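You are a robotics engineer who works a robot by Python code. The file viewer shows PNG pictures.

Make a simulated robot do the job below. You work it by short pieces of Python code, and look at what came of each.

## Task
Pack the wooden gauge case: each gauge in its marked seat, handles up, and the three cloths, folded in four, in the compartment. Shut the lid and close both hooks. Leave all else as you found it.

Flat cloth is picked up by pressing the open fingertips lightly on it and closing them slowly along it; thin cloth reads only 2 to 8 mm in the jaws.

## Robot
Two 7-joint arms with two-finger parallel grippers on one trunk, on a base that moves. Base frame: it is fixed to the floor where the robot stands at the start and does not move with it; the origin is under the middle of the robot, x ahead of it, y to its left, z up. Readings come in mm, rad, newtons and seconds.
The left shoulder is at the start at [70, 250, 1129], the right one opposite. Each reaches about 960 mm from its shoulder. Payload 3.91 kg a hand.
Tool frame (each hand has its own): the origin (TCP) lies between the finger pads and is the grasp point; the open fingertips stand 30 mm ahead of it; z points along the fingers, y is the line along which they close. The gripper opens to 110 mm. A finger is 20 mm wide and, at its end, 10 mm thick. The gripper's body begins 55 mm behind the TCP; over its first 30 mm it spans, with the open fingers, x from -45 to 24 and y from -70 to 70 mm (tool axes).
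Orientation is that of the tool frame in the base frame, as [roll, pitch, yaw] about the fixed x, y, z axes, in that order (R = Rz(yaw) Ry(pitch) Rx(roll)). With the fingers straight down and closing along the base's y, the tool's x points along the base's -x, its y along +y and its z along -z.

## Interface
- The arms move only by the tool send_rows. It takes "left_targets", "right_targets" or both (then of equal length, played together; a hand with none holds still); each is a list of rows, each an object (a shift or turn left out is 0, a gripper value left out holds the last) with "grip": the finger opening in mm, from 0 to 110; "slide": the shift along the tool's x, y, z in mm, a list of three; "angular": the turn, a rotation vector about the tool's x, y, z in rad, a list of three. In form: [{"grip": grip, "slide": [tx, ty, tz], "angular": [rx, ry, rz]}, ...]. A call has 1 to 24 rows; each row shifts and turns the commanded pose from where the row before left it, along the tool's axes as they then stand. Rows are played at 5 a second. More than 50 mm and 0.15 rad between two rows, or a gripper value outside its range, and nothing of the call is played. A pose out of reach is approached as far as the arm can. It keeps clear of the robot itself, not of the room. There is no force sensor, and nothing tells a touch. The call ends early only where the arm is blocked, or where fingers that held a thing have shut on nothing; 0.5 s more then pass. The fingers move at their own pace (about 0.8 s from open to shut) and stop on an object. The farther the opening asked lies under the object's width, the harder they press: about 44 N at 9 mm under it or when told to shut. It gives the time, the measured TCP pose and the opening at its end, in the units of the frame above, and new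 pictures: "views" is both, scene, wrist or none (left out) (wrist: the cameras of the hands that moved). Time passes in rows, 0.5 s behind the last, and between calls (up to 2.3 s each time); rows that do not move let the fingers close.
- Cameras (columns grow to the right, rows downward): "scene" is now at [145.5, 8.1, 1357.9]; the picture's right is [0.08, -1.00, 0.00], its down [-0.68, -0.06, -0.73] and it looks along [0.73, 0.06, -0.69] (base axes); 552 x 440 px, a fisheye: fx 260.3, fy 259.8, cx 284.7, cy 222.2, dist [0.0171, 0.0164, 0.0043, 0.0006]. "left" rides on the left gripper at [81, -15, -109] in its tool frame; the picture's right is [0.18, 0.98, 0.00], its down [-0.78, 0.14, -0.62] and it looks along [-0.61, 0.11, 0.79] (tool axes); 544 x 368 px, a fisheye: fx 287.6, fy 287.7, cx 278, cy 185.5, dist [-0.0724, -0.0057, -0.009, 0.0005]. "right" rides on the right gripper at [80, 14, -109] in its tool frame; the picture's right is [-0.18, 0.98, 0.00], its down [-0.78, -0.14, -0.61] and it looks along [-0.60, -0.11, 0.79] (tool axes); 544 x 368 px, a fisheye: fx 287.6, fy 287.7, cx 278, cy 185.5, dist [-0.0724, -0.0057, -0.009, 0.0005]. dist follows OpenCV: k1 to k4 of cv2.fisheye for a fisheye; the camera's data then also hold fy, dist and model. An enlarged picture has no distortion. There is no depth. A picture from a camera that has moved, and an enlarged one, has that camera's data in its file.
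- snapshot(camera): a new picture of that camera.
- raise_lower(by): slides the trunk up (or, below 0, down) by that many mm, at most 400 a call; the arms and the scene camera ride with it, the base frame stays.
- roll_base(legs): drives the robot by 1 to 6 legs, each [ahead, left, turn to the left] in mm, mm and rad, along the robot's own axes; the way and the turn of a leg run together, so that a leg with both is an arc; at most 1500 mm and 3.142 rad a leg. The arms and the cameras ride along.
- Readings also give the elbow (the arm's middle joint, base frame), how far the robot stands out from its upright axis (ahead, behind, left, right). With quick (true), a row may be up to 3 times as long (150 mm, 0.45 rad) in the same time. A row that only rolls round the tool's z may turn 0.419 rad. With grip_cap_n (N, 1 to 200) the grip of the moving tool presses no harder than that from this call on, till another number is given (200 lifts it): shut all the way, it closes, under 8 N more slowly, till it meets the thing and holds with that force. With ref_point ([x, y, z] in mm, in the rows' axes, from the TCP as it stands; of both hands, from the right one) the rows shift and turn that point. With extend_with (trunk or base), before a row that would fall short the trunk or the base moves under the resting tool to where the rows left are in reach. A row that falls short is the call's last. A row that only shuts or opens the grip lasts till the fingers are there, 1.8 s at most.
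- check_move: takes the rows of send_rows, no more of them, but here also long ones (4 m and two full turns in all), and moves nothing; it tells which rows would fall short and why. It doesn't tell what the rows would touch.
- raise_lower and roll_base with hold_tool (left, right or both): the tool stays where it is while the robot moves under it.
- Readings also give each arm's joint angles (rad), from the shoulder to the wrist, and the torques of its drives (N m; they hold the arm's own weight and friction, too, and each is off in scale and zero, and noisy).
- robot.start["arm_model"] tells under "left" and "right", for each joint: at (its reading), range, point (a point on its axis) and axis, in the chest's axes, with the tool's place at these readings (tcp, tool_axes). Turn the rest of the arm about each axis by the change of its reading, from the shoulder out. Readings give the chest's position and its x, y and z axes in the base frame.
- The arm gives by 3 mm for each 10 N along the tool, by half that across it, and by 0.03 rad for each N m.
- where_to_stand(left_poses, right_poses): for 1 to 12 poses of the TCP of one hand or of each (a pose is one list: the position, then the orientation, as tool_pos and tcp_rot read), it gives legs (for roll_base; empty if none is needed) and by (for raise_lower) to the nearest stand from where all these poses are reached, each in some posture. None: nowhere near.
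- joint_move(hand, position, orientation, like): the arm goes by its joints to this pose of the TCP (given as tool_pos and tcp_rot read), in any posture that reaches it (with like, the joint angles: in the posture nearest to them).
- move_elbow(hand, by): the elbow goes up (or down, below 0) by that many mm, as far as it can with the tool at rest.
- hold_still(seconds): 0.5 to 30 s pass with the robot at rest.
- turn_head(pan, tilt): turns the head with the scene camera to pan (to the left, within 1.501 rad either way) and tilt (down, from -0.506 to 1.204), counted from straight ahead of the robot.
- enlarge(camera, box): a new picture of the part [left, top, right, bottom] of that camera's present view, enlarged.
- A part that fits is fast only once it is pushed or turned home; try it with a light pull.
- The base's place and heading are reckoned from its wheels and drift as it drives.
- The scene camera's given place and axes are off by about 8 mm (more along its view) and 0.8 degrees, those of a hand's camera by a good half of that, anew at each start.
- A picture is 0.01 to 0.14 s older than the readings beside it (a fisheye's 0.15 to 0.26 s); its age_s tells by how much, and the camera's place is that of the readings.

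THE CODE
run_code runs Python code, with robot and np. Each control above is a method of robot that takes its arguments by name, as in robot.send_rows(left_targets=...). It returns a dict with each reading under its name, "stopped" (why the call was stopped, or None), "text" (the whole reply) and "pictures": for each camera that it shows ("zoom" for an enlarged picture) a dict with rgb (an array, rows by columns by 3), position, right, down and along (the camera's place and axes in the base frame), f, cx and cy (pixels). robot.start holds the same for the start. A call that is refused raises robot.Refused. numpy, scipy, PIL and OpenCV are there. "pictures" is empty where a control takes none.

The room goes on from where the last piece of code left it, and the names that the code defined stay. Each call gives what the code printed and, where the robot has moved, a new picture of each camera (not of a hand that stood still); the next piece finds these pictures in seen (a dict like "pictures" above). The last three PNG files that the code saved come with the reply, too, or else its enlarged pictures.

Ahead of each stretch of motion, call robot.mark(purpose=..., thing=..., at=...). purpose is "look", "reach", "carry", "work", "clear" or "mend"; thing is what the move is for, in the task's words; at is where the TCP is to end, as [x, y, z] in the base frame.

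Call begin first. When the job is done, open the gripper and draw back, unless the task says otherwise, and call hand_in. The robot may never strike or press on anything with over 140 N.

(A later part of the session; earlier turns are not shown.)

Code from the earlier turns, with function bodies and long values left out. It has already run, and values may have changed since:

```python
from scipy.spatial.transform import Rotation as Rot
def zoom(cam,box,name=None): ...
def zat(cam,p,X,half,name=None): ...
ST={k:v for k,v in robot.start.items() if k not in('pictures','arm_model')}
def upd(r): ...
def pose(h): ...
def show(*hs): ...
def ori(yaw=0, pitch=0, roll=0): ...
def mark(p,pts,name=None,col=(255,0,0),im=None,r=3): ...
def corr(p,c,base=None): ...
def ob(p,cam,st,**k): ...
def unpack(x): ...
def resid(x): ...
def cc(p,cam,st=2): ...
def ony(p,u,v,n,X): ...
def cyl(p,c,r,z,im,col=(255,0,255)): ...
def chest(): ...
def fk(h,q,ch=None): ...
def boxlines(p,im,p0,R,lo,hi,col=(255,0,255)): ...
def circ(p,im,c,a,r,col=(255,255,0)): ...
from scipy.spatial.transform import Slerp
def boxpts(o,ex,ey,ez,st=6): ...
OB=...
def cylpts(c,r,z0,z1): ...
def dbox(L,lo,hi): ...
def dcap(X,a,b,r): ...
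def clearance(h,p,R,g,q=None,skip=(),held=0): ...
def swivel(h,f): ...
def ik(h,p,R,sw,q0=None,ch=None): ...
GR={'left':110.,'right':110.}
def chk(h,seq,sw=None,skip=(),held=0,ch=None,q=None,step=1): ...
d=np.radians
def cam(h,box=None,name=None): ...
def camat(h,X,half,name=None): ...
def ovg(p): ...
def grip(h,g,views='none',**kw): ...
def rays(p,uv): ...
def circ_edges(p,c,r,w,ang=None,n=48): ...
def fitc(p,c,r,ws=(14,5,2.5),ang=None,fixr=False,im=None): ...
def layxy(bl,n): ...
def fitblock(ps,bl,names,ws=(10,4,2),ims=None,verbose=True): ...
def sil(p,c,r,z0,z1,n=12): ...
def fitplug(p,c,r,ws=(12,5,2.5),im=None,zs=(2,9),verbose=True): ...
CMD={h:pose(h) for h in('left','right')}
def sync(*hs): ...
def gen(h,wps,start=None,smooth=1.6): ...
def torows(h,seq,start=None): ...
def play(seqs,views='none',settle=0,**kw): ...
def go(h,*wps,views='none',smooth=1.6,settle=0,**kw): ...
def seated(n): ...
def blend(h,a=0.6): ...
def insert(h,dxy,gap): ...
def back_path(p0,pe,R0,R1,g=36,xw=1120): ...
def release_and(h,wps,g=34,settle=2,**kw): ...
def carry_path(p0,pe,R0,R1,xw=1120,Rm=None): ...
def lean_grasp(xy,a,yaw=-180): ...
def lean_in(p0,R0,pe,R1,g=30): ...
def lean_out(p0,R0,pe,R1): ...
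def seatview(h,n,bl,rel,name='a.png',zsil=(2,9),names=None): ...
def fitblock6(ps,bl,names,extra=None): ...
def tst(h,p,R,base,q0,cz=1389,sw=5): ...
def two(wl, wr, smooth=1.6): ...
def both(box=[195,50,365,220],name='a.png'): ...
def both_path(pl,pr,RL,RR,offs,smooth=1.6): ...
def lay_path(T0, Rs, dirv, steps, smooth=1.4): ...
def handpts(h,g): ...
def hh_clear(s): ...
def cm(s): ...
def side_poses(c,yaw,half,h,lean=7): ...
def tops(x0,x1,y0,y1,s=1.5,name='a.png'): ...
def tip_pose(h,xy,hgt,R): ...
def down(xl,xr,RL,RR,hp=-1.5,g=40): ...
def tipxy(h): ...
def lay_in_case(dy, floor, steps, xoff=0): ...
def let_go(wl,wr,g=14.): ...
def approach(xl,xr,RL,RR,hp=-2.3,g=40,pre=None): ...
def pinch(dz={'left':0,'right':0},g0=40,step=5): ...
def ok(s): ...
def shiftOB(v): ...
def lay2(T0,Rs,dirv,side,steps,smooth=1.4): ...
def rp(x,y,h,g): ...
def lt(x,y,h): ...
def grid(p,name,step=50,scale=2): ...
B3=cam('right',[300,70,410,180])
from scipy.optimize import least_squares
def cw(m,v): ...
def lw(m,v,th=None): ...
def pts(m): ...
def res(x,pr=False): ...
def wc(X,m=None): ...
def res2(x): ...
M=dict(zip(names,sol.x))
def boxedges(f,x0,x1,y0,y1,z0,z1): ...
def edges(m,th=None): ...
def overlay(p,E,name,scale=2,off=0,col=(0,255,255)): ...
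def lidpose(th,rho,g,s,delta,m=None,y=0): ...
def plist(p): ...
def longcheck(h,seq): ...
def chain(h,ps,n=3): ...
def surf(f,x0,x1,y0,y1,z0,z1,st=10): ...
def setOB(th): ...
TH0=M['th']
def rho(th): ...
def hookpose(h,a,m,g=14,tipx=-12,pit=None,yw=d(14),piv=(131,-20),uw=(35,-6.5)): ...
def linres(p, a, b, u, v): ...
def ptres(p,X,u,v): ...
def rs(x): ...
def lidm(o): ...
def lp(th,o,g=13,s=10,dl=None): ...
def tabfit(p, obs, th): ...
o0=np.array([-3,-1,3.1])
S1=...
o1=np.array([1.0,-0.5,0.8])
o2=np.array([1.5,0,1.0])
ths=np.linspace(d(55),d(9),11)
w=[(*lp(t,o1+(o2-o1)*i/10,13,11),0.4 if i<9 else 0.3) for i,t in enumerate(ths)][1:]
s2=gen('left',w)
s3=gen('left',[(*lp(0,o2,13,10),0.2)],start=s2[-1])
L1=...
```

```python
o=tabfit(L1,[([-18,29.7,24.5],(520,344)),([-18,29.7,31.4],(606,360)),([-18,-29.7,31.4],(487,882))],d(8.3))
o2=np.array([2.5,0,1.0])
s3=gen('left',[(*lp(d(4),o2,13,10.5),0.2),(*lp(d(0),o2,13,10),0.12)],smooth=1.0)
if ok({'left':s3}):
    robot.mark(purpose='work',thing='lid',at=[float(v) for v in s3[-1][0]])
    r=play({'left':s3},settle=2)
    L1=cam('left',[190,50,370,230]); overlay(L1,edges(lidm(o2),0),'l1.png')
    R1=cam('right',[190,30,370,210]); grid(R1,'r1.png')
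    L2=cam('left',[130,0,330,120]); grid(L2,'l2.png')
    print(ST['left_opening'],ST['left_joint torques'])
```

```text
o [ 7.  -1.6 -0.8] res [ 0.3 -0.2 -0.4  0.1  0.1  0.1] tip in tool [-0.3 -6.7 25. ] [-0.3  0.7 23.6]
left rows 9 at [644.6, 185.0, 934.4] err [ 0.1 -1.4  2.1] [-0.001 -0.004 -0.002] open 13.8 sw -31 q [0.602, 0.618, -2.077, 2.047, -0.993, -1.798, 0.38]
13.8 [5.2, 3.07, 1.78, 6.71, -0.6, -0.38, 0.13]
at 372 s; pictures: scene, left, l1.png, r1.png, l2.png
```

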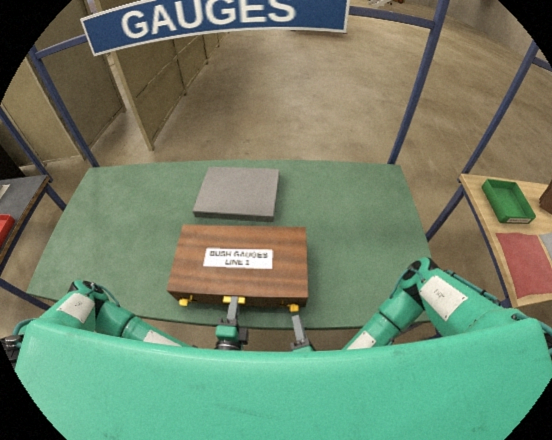

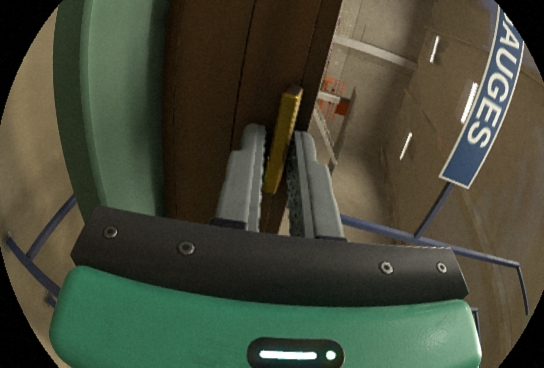

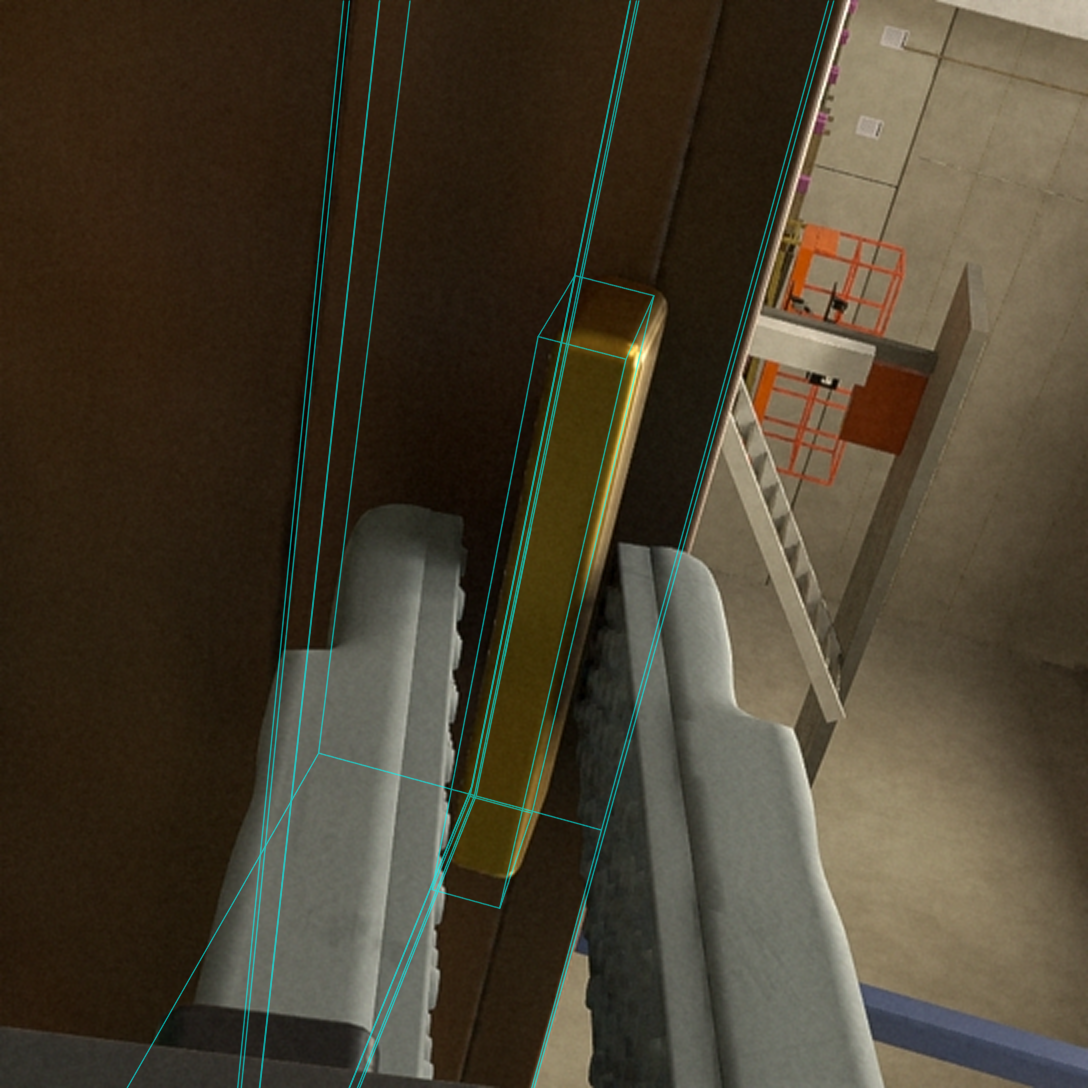

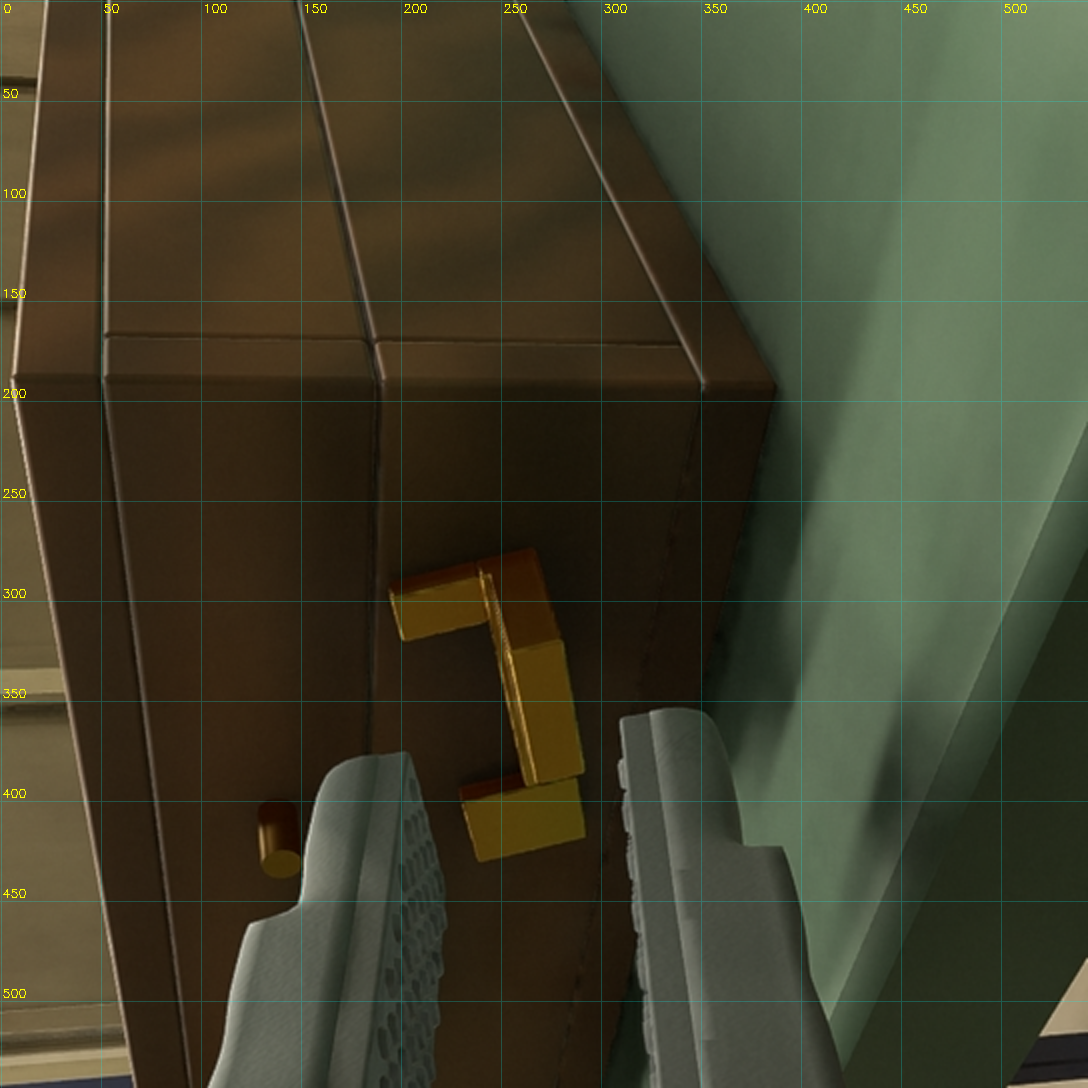

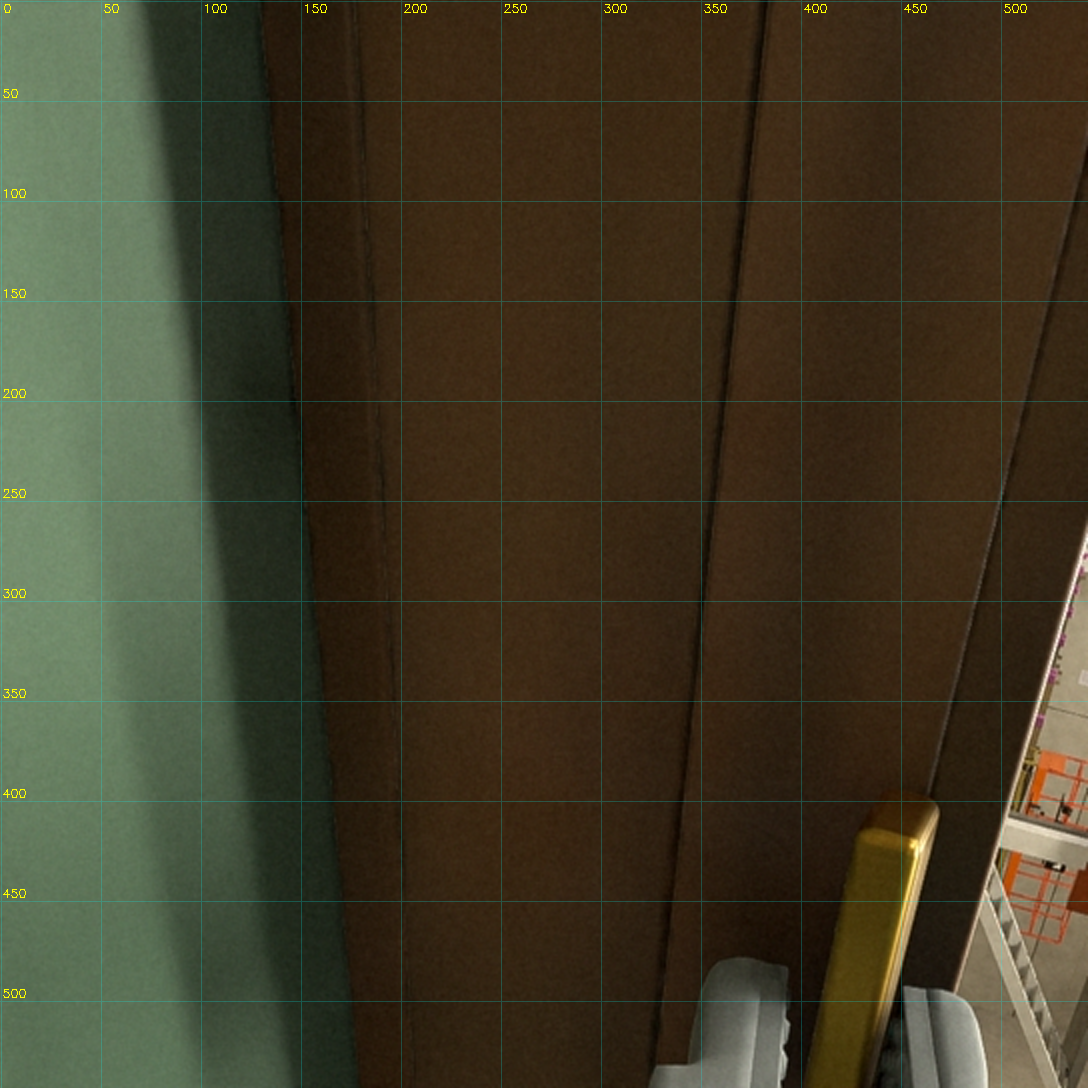

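```python
ML=lidm([5,-1,2]); setOB(0)
hp=hookpose('left',d(14),ML); preL=(hp[0]-35*hp[1].apply([0,0,1])+[0,0,3],hp[1],22); print(preL[0])
p0,R0_=CMD['left']; f=R0_.apply([0,0,1])
sa=gen('left',[(p0+[0,0,1.5]-2*f,R0_,20,0.1),(p0+[0,0,1.5]-24*f,R0_,22,0.35),([612,290,912],Slerp([0,1],Rot.concatenate([R0_,preL[1]]))(0.65),22,0.7),(preL[0],preL[1],22,0.5)],smooth=1.4)
print(len(sa),[clearance('left',*s)[0] for s in sa])
hkL=[hookpose('left',d(a),ML) for a in(14,35,55,75,95)]
longcheck('left',sa+hkL)
if ok({'left':sa}):
    robot.mark(purpose='reach',thing='left hook',at=[float(v) for v in preL[0]])
    r=play({'left':sa},settle=3)
    def bright(p,g=0.6):
        q=dict(p); q['rgb']=(255*(p['rgb']/255.)**g).astype(np.uint8); return q
    L1=cam('left',[205,60,335,190]); grid(bright(L1),'l1.png')
    R1=cam('right',[205,70,335,200]); grid(bright(R1),'r1.png')
    S1=cam('scene',[160,200,330,370]); grid(S1,'s1.png')
```

```text
[616.035 365.151 898.013]
10 [(3.1, 'lid', 'fing'), (8.7, 'lid', 'fing'), (15.9, 'lid', 'fing'), (18.6, 'lid', 'fing'), (35.4, 'lid', 'fing'), (35.3, 'table', 'fing'), (30.4, 'table', 'fing'), (26.2, 'table', 'fing'), (22.1, 'table', 'fing'), (20.6, 'table', 'fing')]
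left every row is in reach
left rows 13 at [616.1, 363.5, 898.4] err [ 0.1 -1.7  0.4] [-0.002  0.003 -0.003] open 20.7 sw 79 q [0.553, 1.087, -2.133, 1.948, -1.384, -1.419, 0.534]
at 375 s; pictures: scene, left, l1.png, r1.png, s1.png
```

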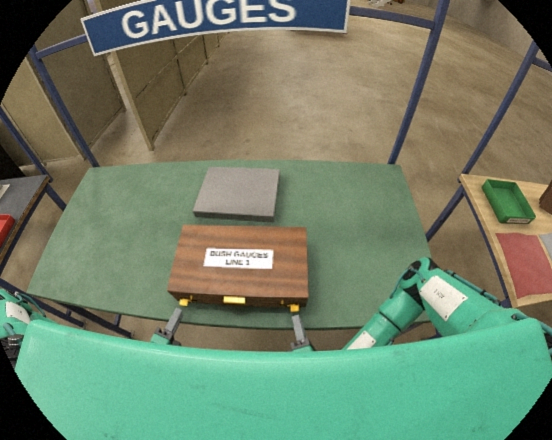

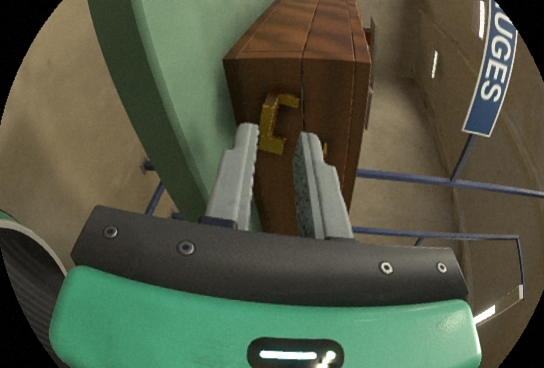

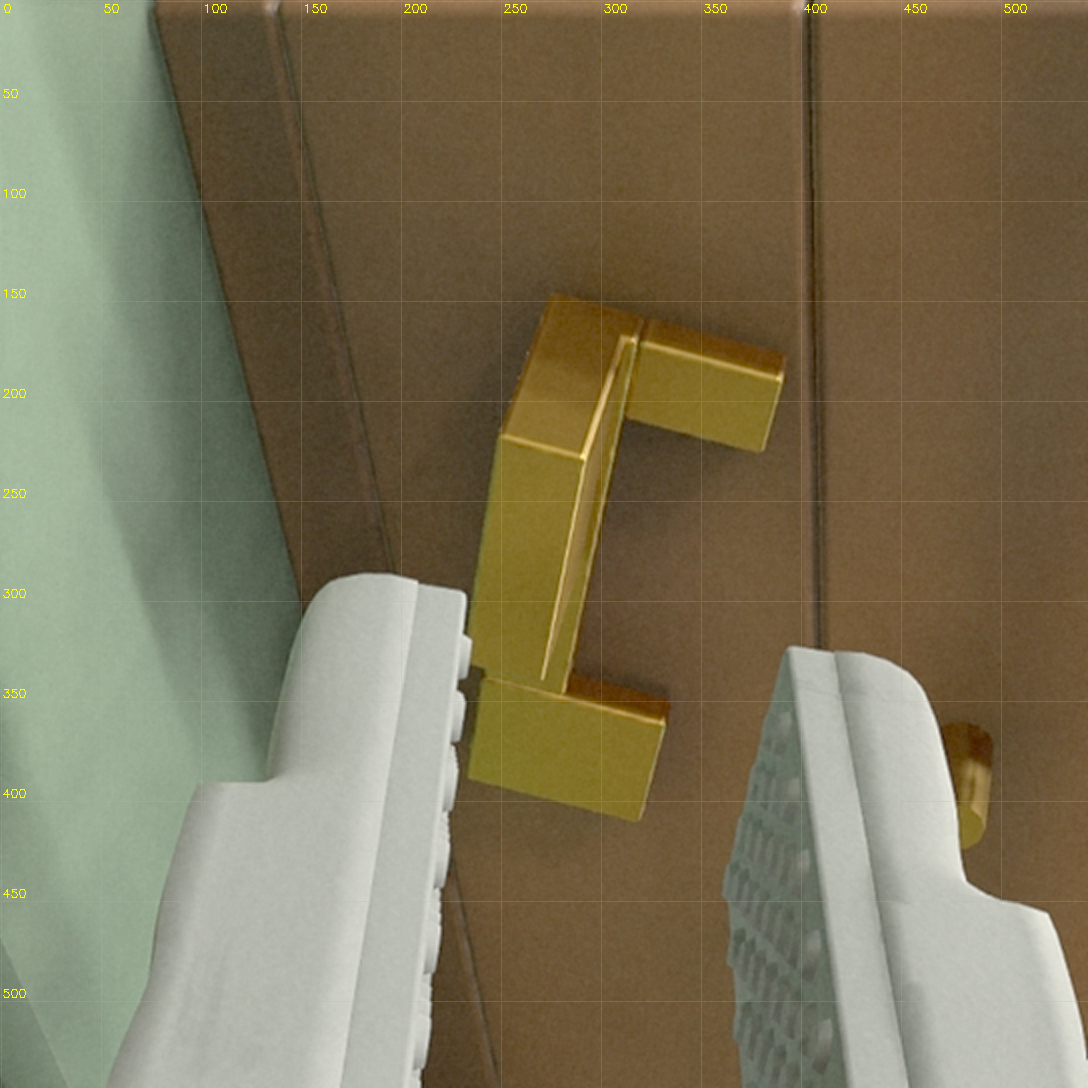

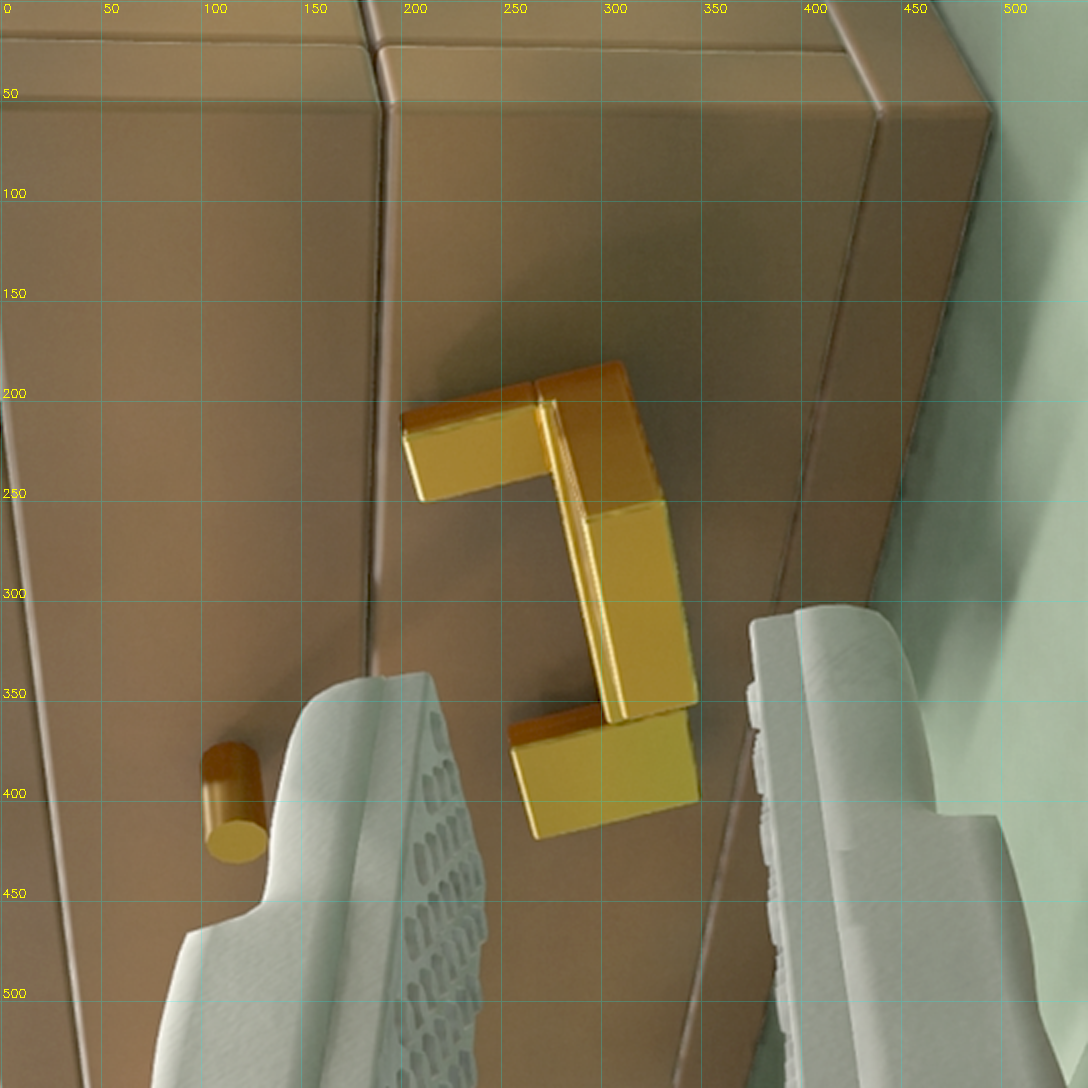

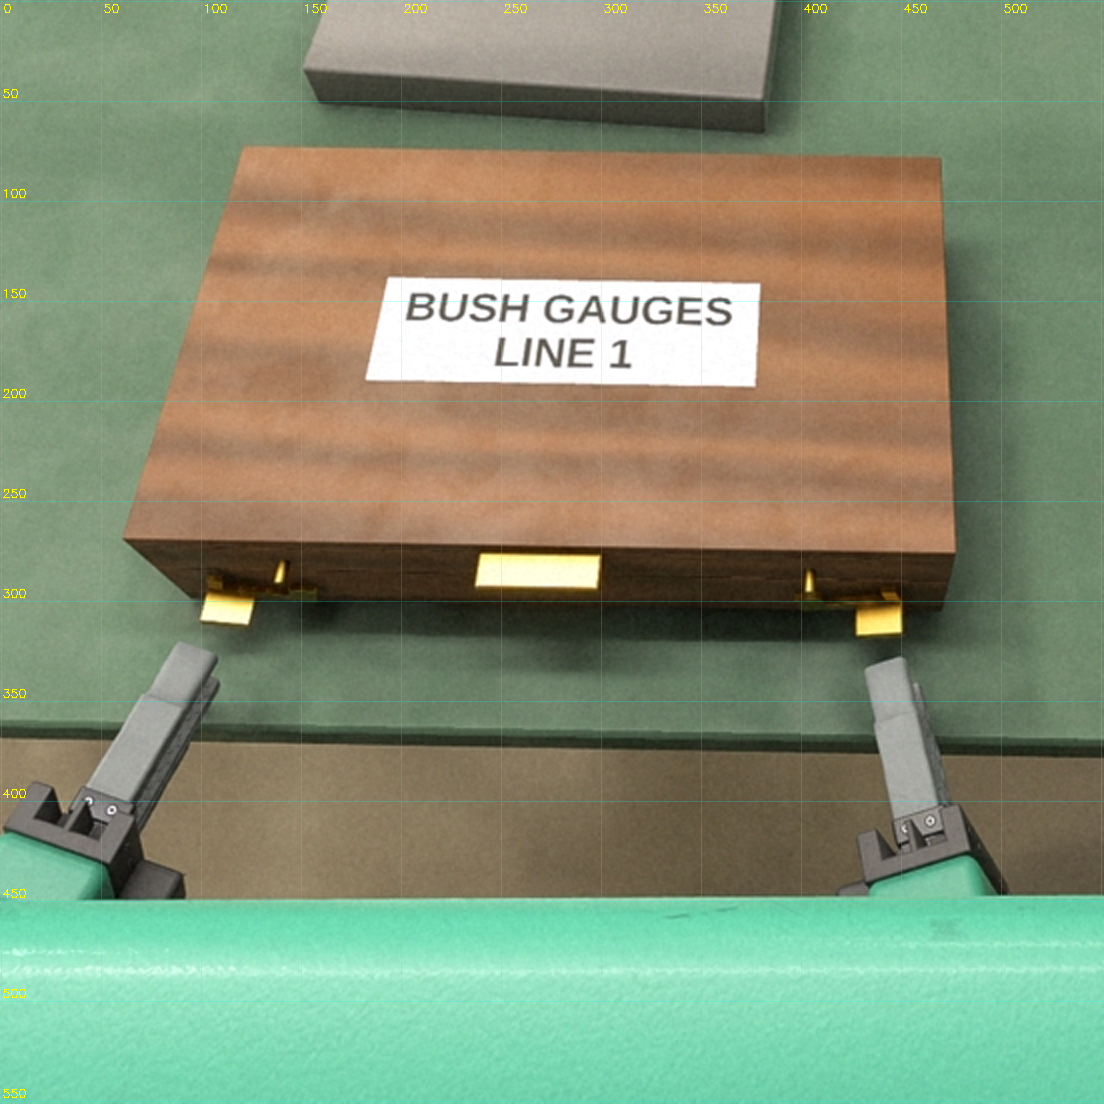

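```python
L2=cam('left',[200,0,400,200]); grid(bright(L2),'l2.png')
R2=cam('right',[150,0,350,200]); grid(bright(R2),'r2.png')
S2=cam('scene',[160,270,330,360]); grid(bright(S2),'s2.png'); print(S2['rgb'].shape)
```

```text
(552, 552, 3)
at 375 s; pictures: l2.png, r2.png, s2.png
```

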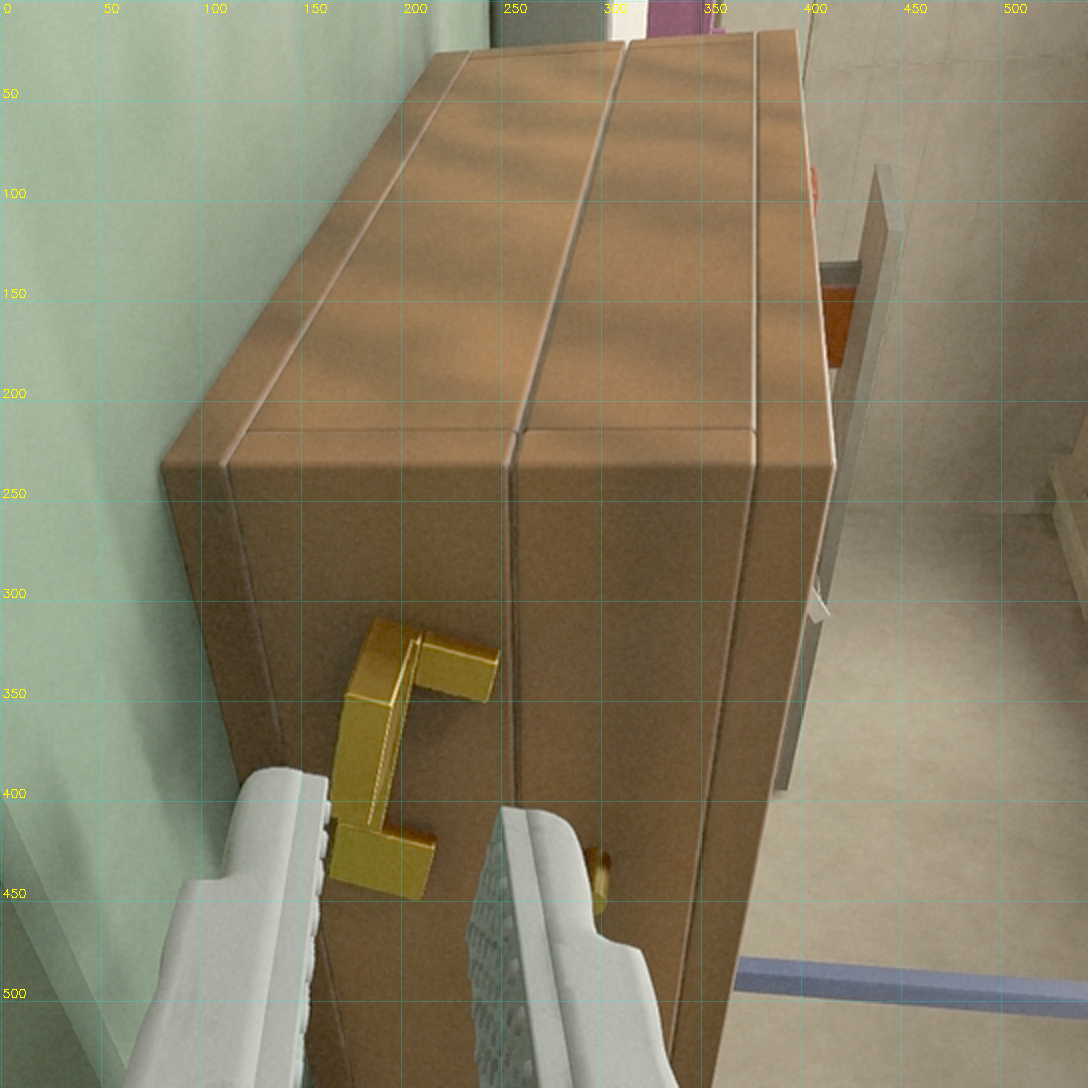

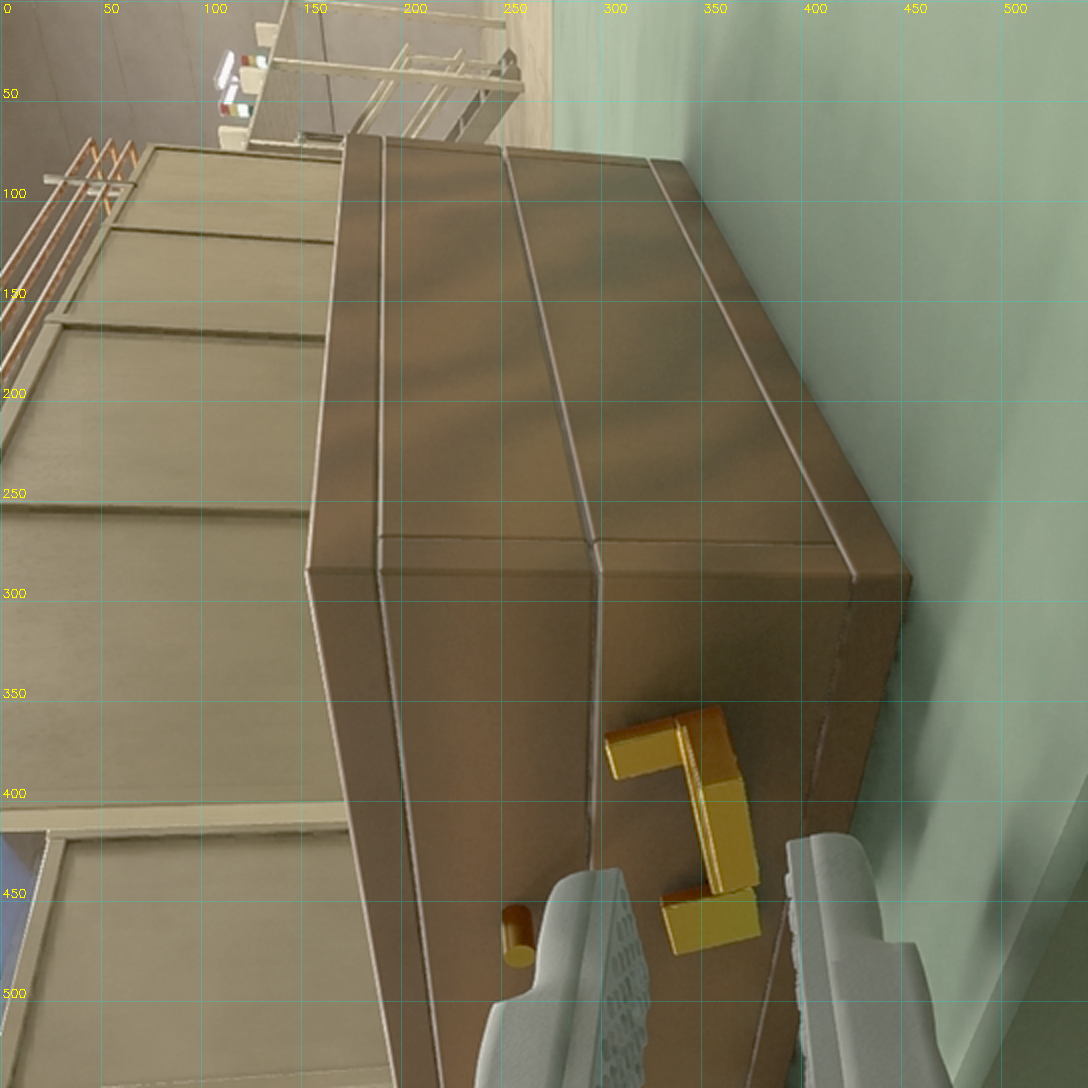

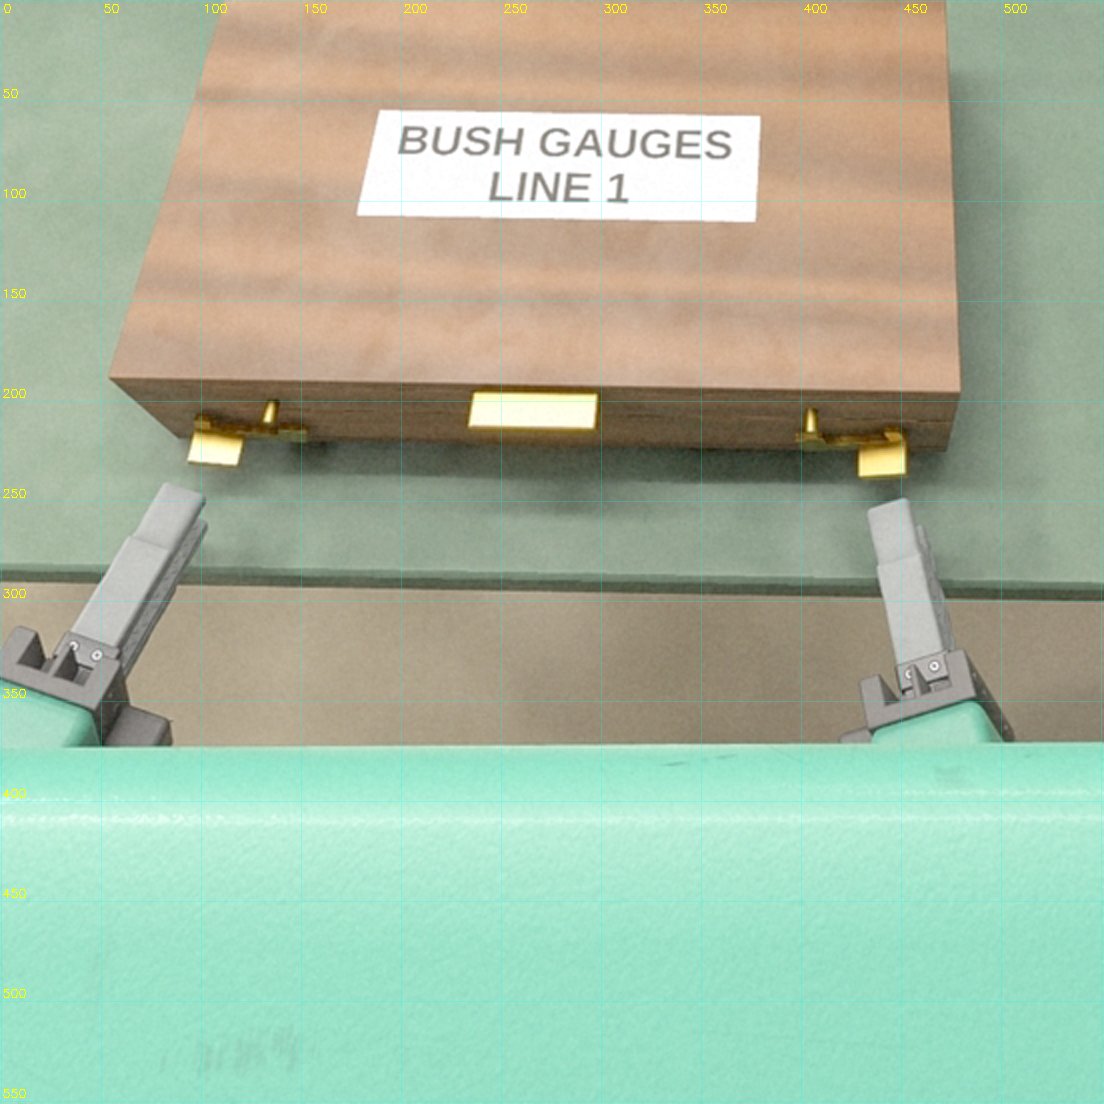

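```python
hn=['cy','cz','aL','aR','bu','wb','wt','ue','un','wn','up_','xa0','xa1','xp','py','pz','pl']
h0=[131,-22,d(14),d(14),6,9,9,47,39,13,24,-3,-7,-23,131,12,12]
def hkpt(H,s,u,w,x,a=None):
    a=H['aL' if s>0 else 'aR'] if a is None else a
    return np.array([x,s*(H['cy']+u*np.cos(a)-w*np.sin(a)),H['cz']+u*np.sin(a)+w*np.cos(a)])
def hpts(H,s):
    f=lambda u,w,x:hkpt(H,s,u,w,x); ue,un,wn,wt,up_,bu,wb,x0,x1,xp=[H[k] for k in('ue','un','wn','wt','up_','bu','wb','xa0','xa1','xp')]
    return dict(n_on=f(ue,wn,x1),n_ob=f(ue,wn,x0),n_in=f(un,wn,x1),n_ib=f(un,wn,x0),n_root=f(un,0,x1),a_bb=f(ue,-wt,x0),a_bt=f(ue,0,x0),pl_on=f(ue,0,xp),pl_onb=f(ue,-wt,xp),pl_in=f(up_,0,xp),pl_inb=f(up_,-wt,xp),pl_ob=f(ue,0,x1),pl_ib=f(up_,0,x1),
      t_on=f(bu,wb,x1),t_ob=f(bu,wb,x0),t_in=f(-bu,wb,x1),t_ib=f(-bu,wb,x0),t_inb=f(-bu,-wt,x1),t_onb=f(bu,-wt,x1),pin=np.array([-H['pl'],s*H['py'],H['pz']]),
      cb=np.array([0,s*200,-50]),cs=np.array([0,s*200,0.2]),ct=np.array([0,s*200,40.4]),bb=np.array([230,s*200,-50]),bs=np.array([230,s*200,0.2]),bt=np.array([230,s*200,40.4]))
HO=[(R1,-1,0,dict(n_on=(405,432),n_ob=(402,413),n_in=(423,501),n_root=(553,472),a_bb=(624,361),a_bt=(535,382),pl_on=(588,519),pl_onb=(666,500),pl_inb=(697,703),pl_in=(622,720),t_on=(512,749),t_in=(537,839),t_inb=(699,800),pin=(237,842),cb=(993,108),cs=(385,106))),
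(R2,-1,0,dict(cb=(913,577),cs=(598,573),ct=(305,570),bb=(682,160),bs=(504,147),bt=(344,135))),
(L1,1,1,dict(n_on=(783,376),n_ob=(785,354),n_in=(763,451),n_root=(626,417),a_bb=(553,294),a_bt=(643,319),pl_on=(584,457),pl_onb=(501,435),pl_in=(543,680),pl_inb=(469,665),t_on=(665,722),t_in=(639,821),t_inb=(468,777),t_onb=(484,677))),
(L2,1,1,dict(cb=(160,465),cs=(513,464),ct=(836,465),bb=(439,53),bs=(627,42),bt=(797,29))),
(B3,-1,2,dict(pl_ob=(488,549),pl_on=(652,549),pl_in=(650,711),pl_ib=(497,706),pl_onb=(662,505),n_ob=(430,640),n_on=(465,641),n_in=(468,690),n_ib=(434,689),t_ob=(457,877),t_on=(487,878),t_in=(492,952),t_ib=(463,950),cs=(400,388),cb=(488,186)))]
def camframe(x,i):
    return x[len(hn)+6*i:len(hn)+6*i+6]
def W(x,i,s,v):
    c=camframe(x,i); a=np.array([0,s*150,-10.]); return cw(M,a+Rot.from_rotvec(c[3:]).apply(v-a))+c[:3]
def rs(x,pr=False):
    H=dict(zip(hn,x)); out=[]
    for p,s,i,o in HO:
        Q=hpts(H,s)
        for k,(u,v) in o.items():
            e=ptres(p,W(x,i,s,Q[k]),u,v)*(0.4 if k in('bb','bs','bt') else 1); out+=list(e)
            if pr and np.abs(e).max()>0.5: print(i,k,e.round(1))
    for i in range(3): out+=list(camframe(x,i)[3:]/0.03)
    out+=[(H['py']-130.9)/0.7,(H['pl']-12)/0.7]
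    return np.array(out)
sh=least_squares(rs,h0+[0]*18); rs(sh.x,True); H=dict(zip(hn,sh.x))
print({k:round(float(np.degrees(v) if k in('aL','aR') else v),1) for k,v in H.items()})
for i in range(3): print(camframe(sh.x,i).round(3))
```

```text
0 n_root [ 0.7 -0.3]
0 a_bt [ 0.5 -0.3]
0 pl_on [-0.7  0.2]
0 cs [-0.6 -0. ]
0 ct [ 0.6 -0.1]
0 bs [-0.5 -0.1]
1 n_root [-0.9 -0.3]
1 pl_on [0.6 0.3]
1 bs [ 0.5 -0.2]
{'cy': 132.0, 'cz': -25.9, 'aL': 14.8, 'aR': 14.9, 'bu': 6.8, 'wb': 10.3, 'wt': 7.0, 'ue': 45.9, 'un': 38.7, 'wn': 12.4, 'up_': 23.2, 'xa0': -1.9, 'xa1': -5.2, 'xp': -21.4, 'py': 131.0, 'pz': 13.3, 'pl': 11.9}
[-5.251  1.755  1.084  0.007  0.012  0.01 ]
[ 3.794  1.308  1.988  0.008 -0.015  0.008]
[-4.883 -1.061 -0.116  0.006  0.004  0.005]
at 375 s; pictures: none, as the robot has not moved
```

```python
XF=sh.x.copy(); PIV=(131.1,-22.5); IDX={'right':0,'left':1}; DO={'left':np.zeros(3),'right':np.zeros(3)}
def Wh(h,v): return W(XF,IDX[h],1 if h=='left' else -1,np.array(v,float))+DO[h]
def hp2(h,a,g=54,gap=0,tipx=-10,yw=d(14),pit=None,back=0):
    s=1 if h=='left' else -1
    if pit is None: pit=np.interp(a,[d(15),d(90)],[d(2),d(-2)])
    u=np.array([0,s*np.cos(a),np.sin(a)]); w=np.array([0,-s*np.sin(a),np.cos(a)]); ex=np.array([1.,0,0])
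    f0=ex*np.cos(yw)-u*np.sin(yw); xx=u*np.cos(yw)+ex*np.sin(yw)
    f=f0*np.cos(pit)-w*np.sin(pit); n=w*np.cos(pit)+f0*np.sin(pit)
    c=np.array([0,s*PIV[0],PIV[1]])+34.5*u+(-10.5-gap)*w+ex*(-16)
    tip=c+f*((tipx+16)/f[0]-back)+n*g/2
    R=Rot.from_euler('z',M['yaw'])*Rot.from_rotvec(camframe(XF,IDX[h])[3:])*Rot.from_matrix(np.array([xx,np.cross(f,xx),f]).T)
    return Wh(h,tip-30*f),R,g
def fing(h,off=0):
    p,R=pose(h); g=ST[h+'_opening']; E=[]
    for k in(1,-1): E+=boxedges(lambda v:p+R.apply(v)-off,-10,10,k*g/2,k*(g/2+10),5,30)
    return E
S3=cam('scene',[160,285,215,340]); overlay(bright(S3),fing('left',camframe(XF,1)[:3]),'s3.png')
S4=cam('scene',[270,290,325,345]); overlay(bright(S4),fing('right',camframe(XF,0)[:3]),'s4.png')
OB['pins']=np.vstack([surf(lambda v:cw(M,v),-12,0,s*131-3,s*131+3,10,16,3) for s in(1,-1)])
OB0={k:v.copy() for k,v in OB.items()}
def clr(h,seq):
    out=[]
    Rm=Rot.from_euler('z',M['yaw'])
    OB.clear(); c=lambda v:Wh(h,v)
    OB['box']=surf(c,0,20,-200,200,-50,40.4,4); OB['table']=surf(c,-65,0,-300,300,-70,-50,4); OB['pins']=np.vstack([surf(c,-12,0,s*131-3,s*131+3,10,16,3) for s in(1,-1)]); OB['tab']=surf(c,-18,0,-30,30,24,32,4)
    for s in seq: out+=clearance(h,*s)
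    return {k:min(o for o in out if o[1]==k) for k in OB}
SE={};SA={}
for h in('left','right'):
    SE[h]=[(*hp2(h,d(15),54,3,back=16),0.35),(*hp2(h,d(15),54,2.5),0.2)]
    SA[h]=[(*hp2(h,d(a),54,0),0.45) for a in(17,25,35,45,55,65,75,85,93)]
se=two(SE['left'],SE['right'],1.2)
for h in se:
    sa=gen(h,SA[h],start=se[h][-1]); print(h,len(se[h]),len(sa),se[h][-1][0],sa[-1][0],clr(h,se[h]+sa)); longcheck(h,(se[h]+sa)[:24])
print(hh_clear({h:[w[:3] for w in SA[h]] for h in SA}))
```

```text
left 6 23 [650.286 353.2   903.037] [646.694 300.584 917.526] {'box': (5.5, 'box', 'fing'), 'table': (7.9, 'table', 'fing'), 'pins': (5.4, 'pins', 'fing'), 'tab': (43.0, 'tab', 'fing')}
left every row is in reach
right 6 23 [629.314  21.931 902.902] [629.104  74.425 918.255] {'box': (5.5, 'box', 'fing'), 'table': (7.9, 'table', 'fing'), 'pins': (5.4, 'pins', 'fing'), 'tab': (43.0, 'tab', 'fing')}
right every row is in reach
[235, 215, 191, 170, 152, 138, 127, 121, 111]
at 375 s; pictures: scene, s3.png, s4.png
```

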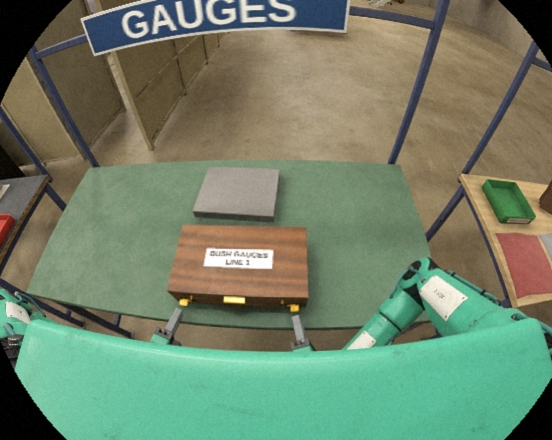

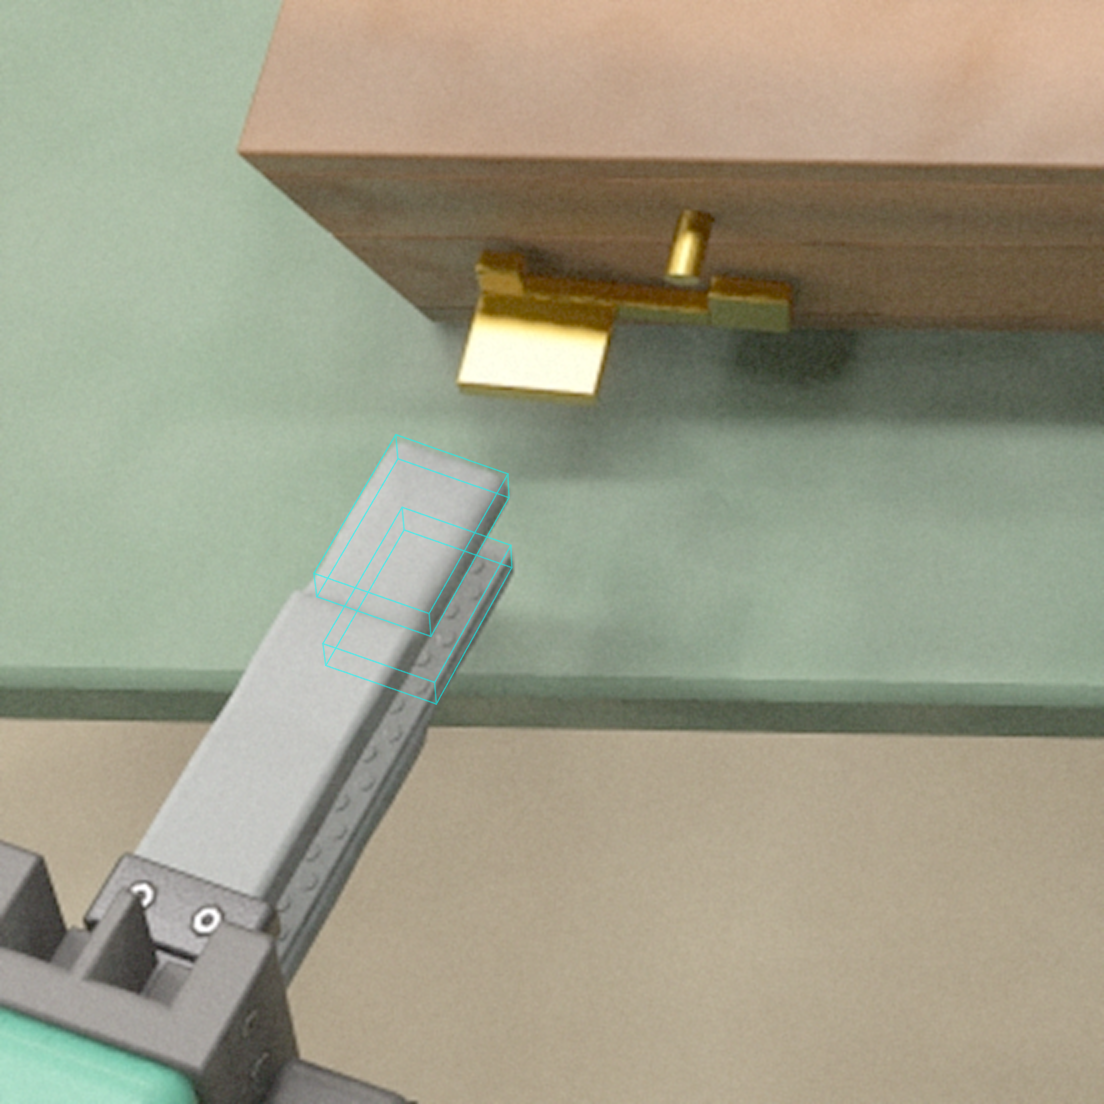

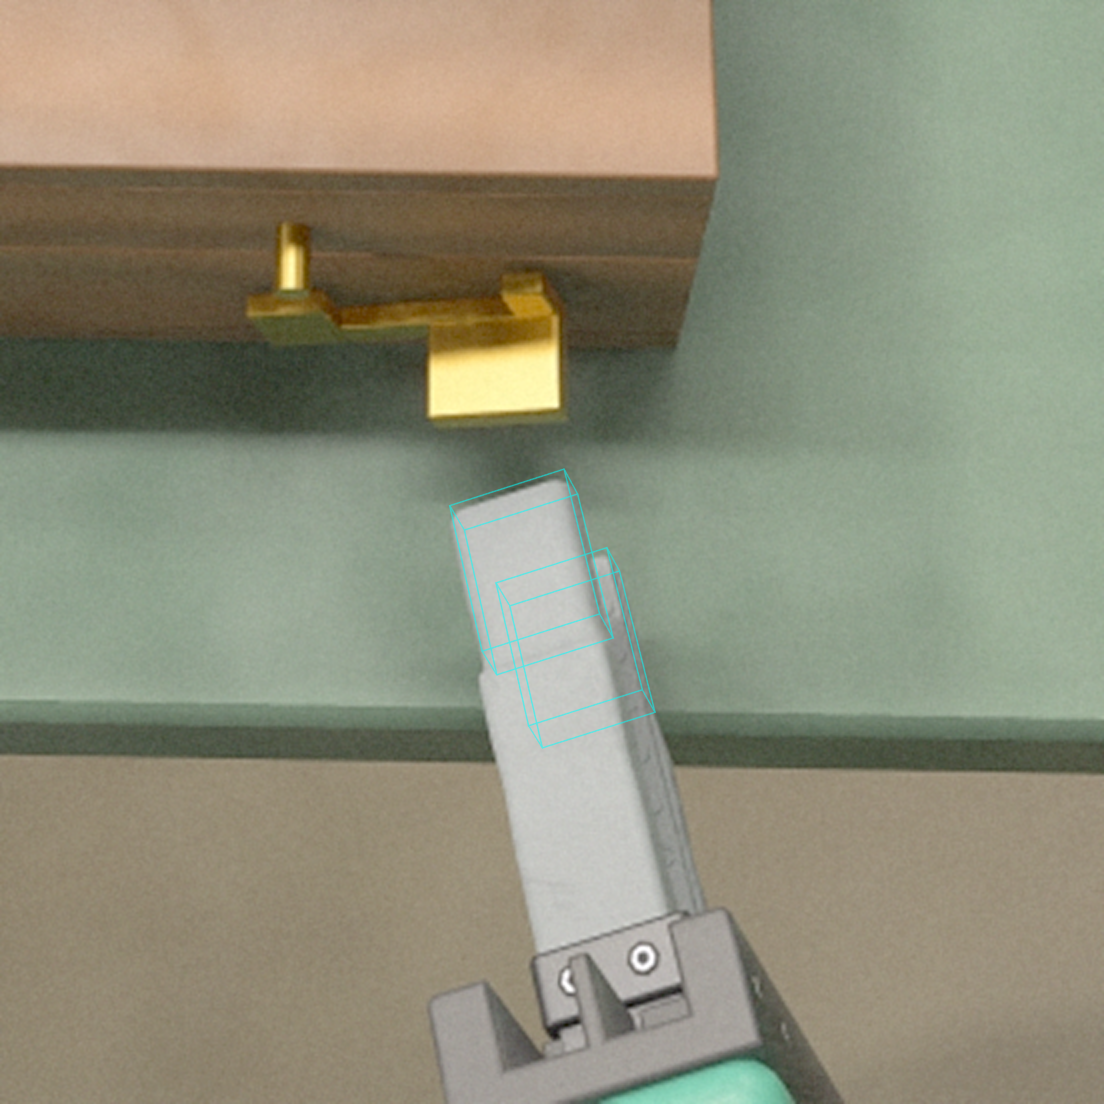

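```python
se=two(SE['left'],SE['right'],1.2)
for h in se:
    gs=[GR[h]]+[s[2] for s in se[h]][:-1]; gs[-1]=54
    se[h]=[(s[0],s[1],g) for s,g in zip(se[h],gs)]; print(np.round(gs,1),clr(h,se[h]))
def hookE(h,a):
    s=1 if h=='left' else -1
    u=np.array([0,s*np.cos(a),np.sin(a)]); w=np.array([0,-s*np.sin(a),np.cos(a)]); f=lambda v:Wh(h,np.array([v[0],s*PIV[0],PIV[1]])+v[1]*u+v[2]*w)
    c=lambda v:Wh(h,v)
    return boxedges(f,-21.4,-5.2,23.2,45.9,-10.5,-3.5)+boxedges(f,-5.2,-5.2,-6.8,6.8,-10.5,6.8)+boxedges(f,-5.2,-5.2,38.7,45.9,-3.5,8.9)+boxedges(c,0,0,-200,200,-50,0)+[(c([0,s*131,13]),c([-12,s*131,13]))]
def look(aL,aR):
    global L1,R1
    L1=cam('left',[190,50,370,230]); overlay(bright(L1),hookE('left',aL),'l1.png')
    R1=cam('right',[180,55,360,235]); overlay(bright(R1),hookE('right',aR),'r1.png')
if ok(se):
    robot.mark(purpose='reach',thing='both hooks',at=[float(v) for v in se['right'][-1][0]])
    play(se,settle=2); look(d(15),d(15))
    print(ST['left_joint torques'],ST['right_joint torques'])
```

```text
[22.  26.3 37.8 49.4 54.  54. ] {'box': (5.5, 'box', 'fing'), 'table': (7.9, 'table', 'fing'), 'pins': (11.1, 'pins', 'fing'), 'tab': (110.0, 'tab', 'fing')}
[22.  26.3 37.8 49.4 54.  54. ] {'box': (5.5, 'box', 'fing'), 'table': (7.9, 'table', 'fing'), 'pins': (11.1, 'pins', 'fing'), 'tab': (110.0, 'tab', 'fing')}
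left rows 8 at [650.4, 351.1, 903.4] err [ 0.1 -2.1  0.4] [-0.005  0.002 -0.002] open 54.4 sw 64 q [0.579, 1.038, -2.098, 1.892, -1.421, -1.447, 0.536]
right rows 8 at [629.0, 23.0, 902.9] err [-0.3  1.1 -0. ] [-0.004 -0.    -0.001] open 53.7 sw -27 q [0.693, 0.305, -2.274, 1.827, -0.96, -1.847, 0.195]
[3.35, 11.69, 0.95, 6.42, -0.91, -0.7, 0.07] [9.69, -3.44, 3.01, 5.86, -0.81, -0.25, -0.11]
at 377 s; pictures: scene, right, left, l1.png, r1.png
```

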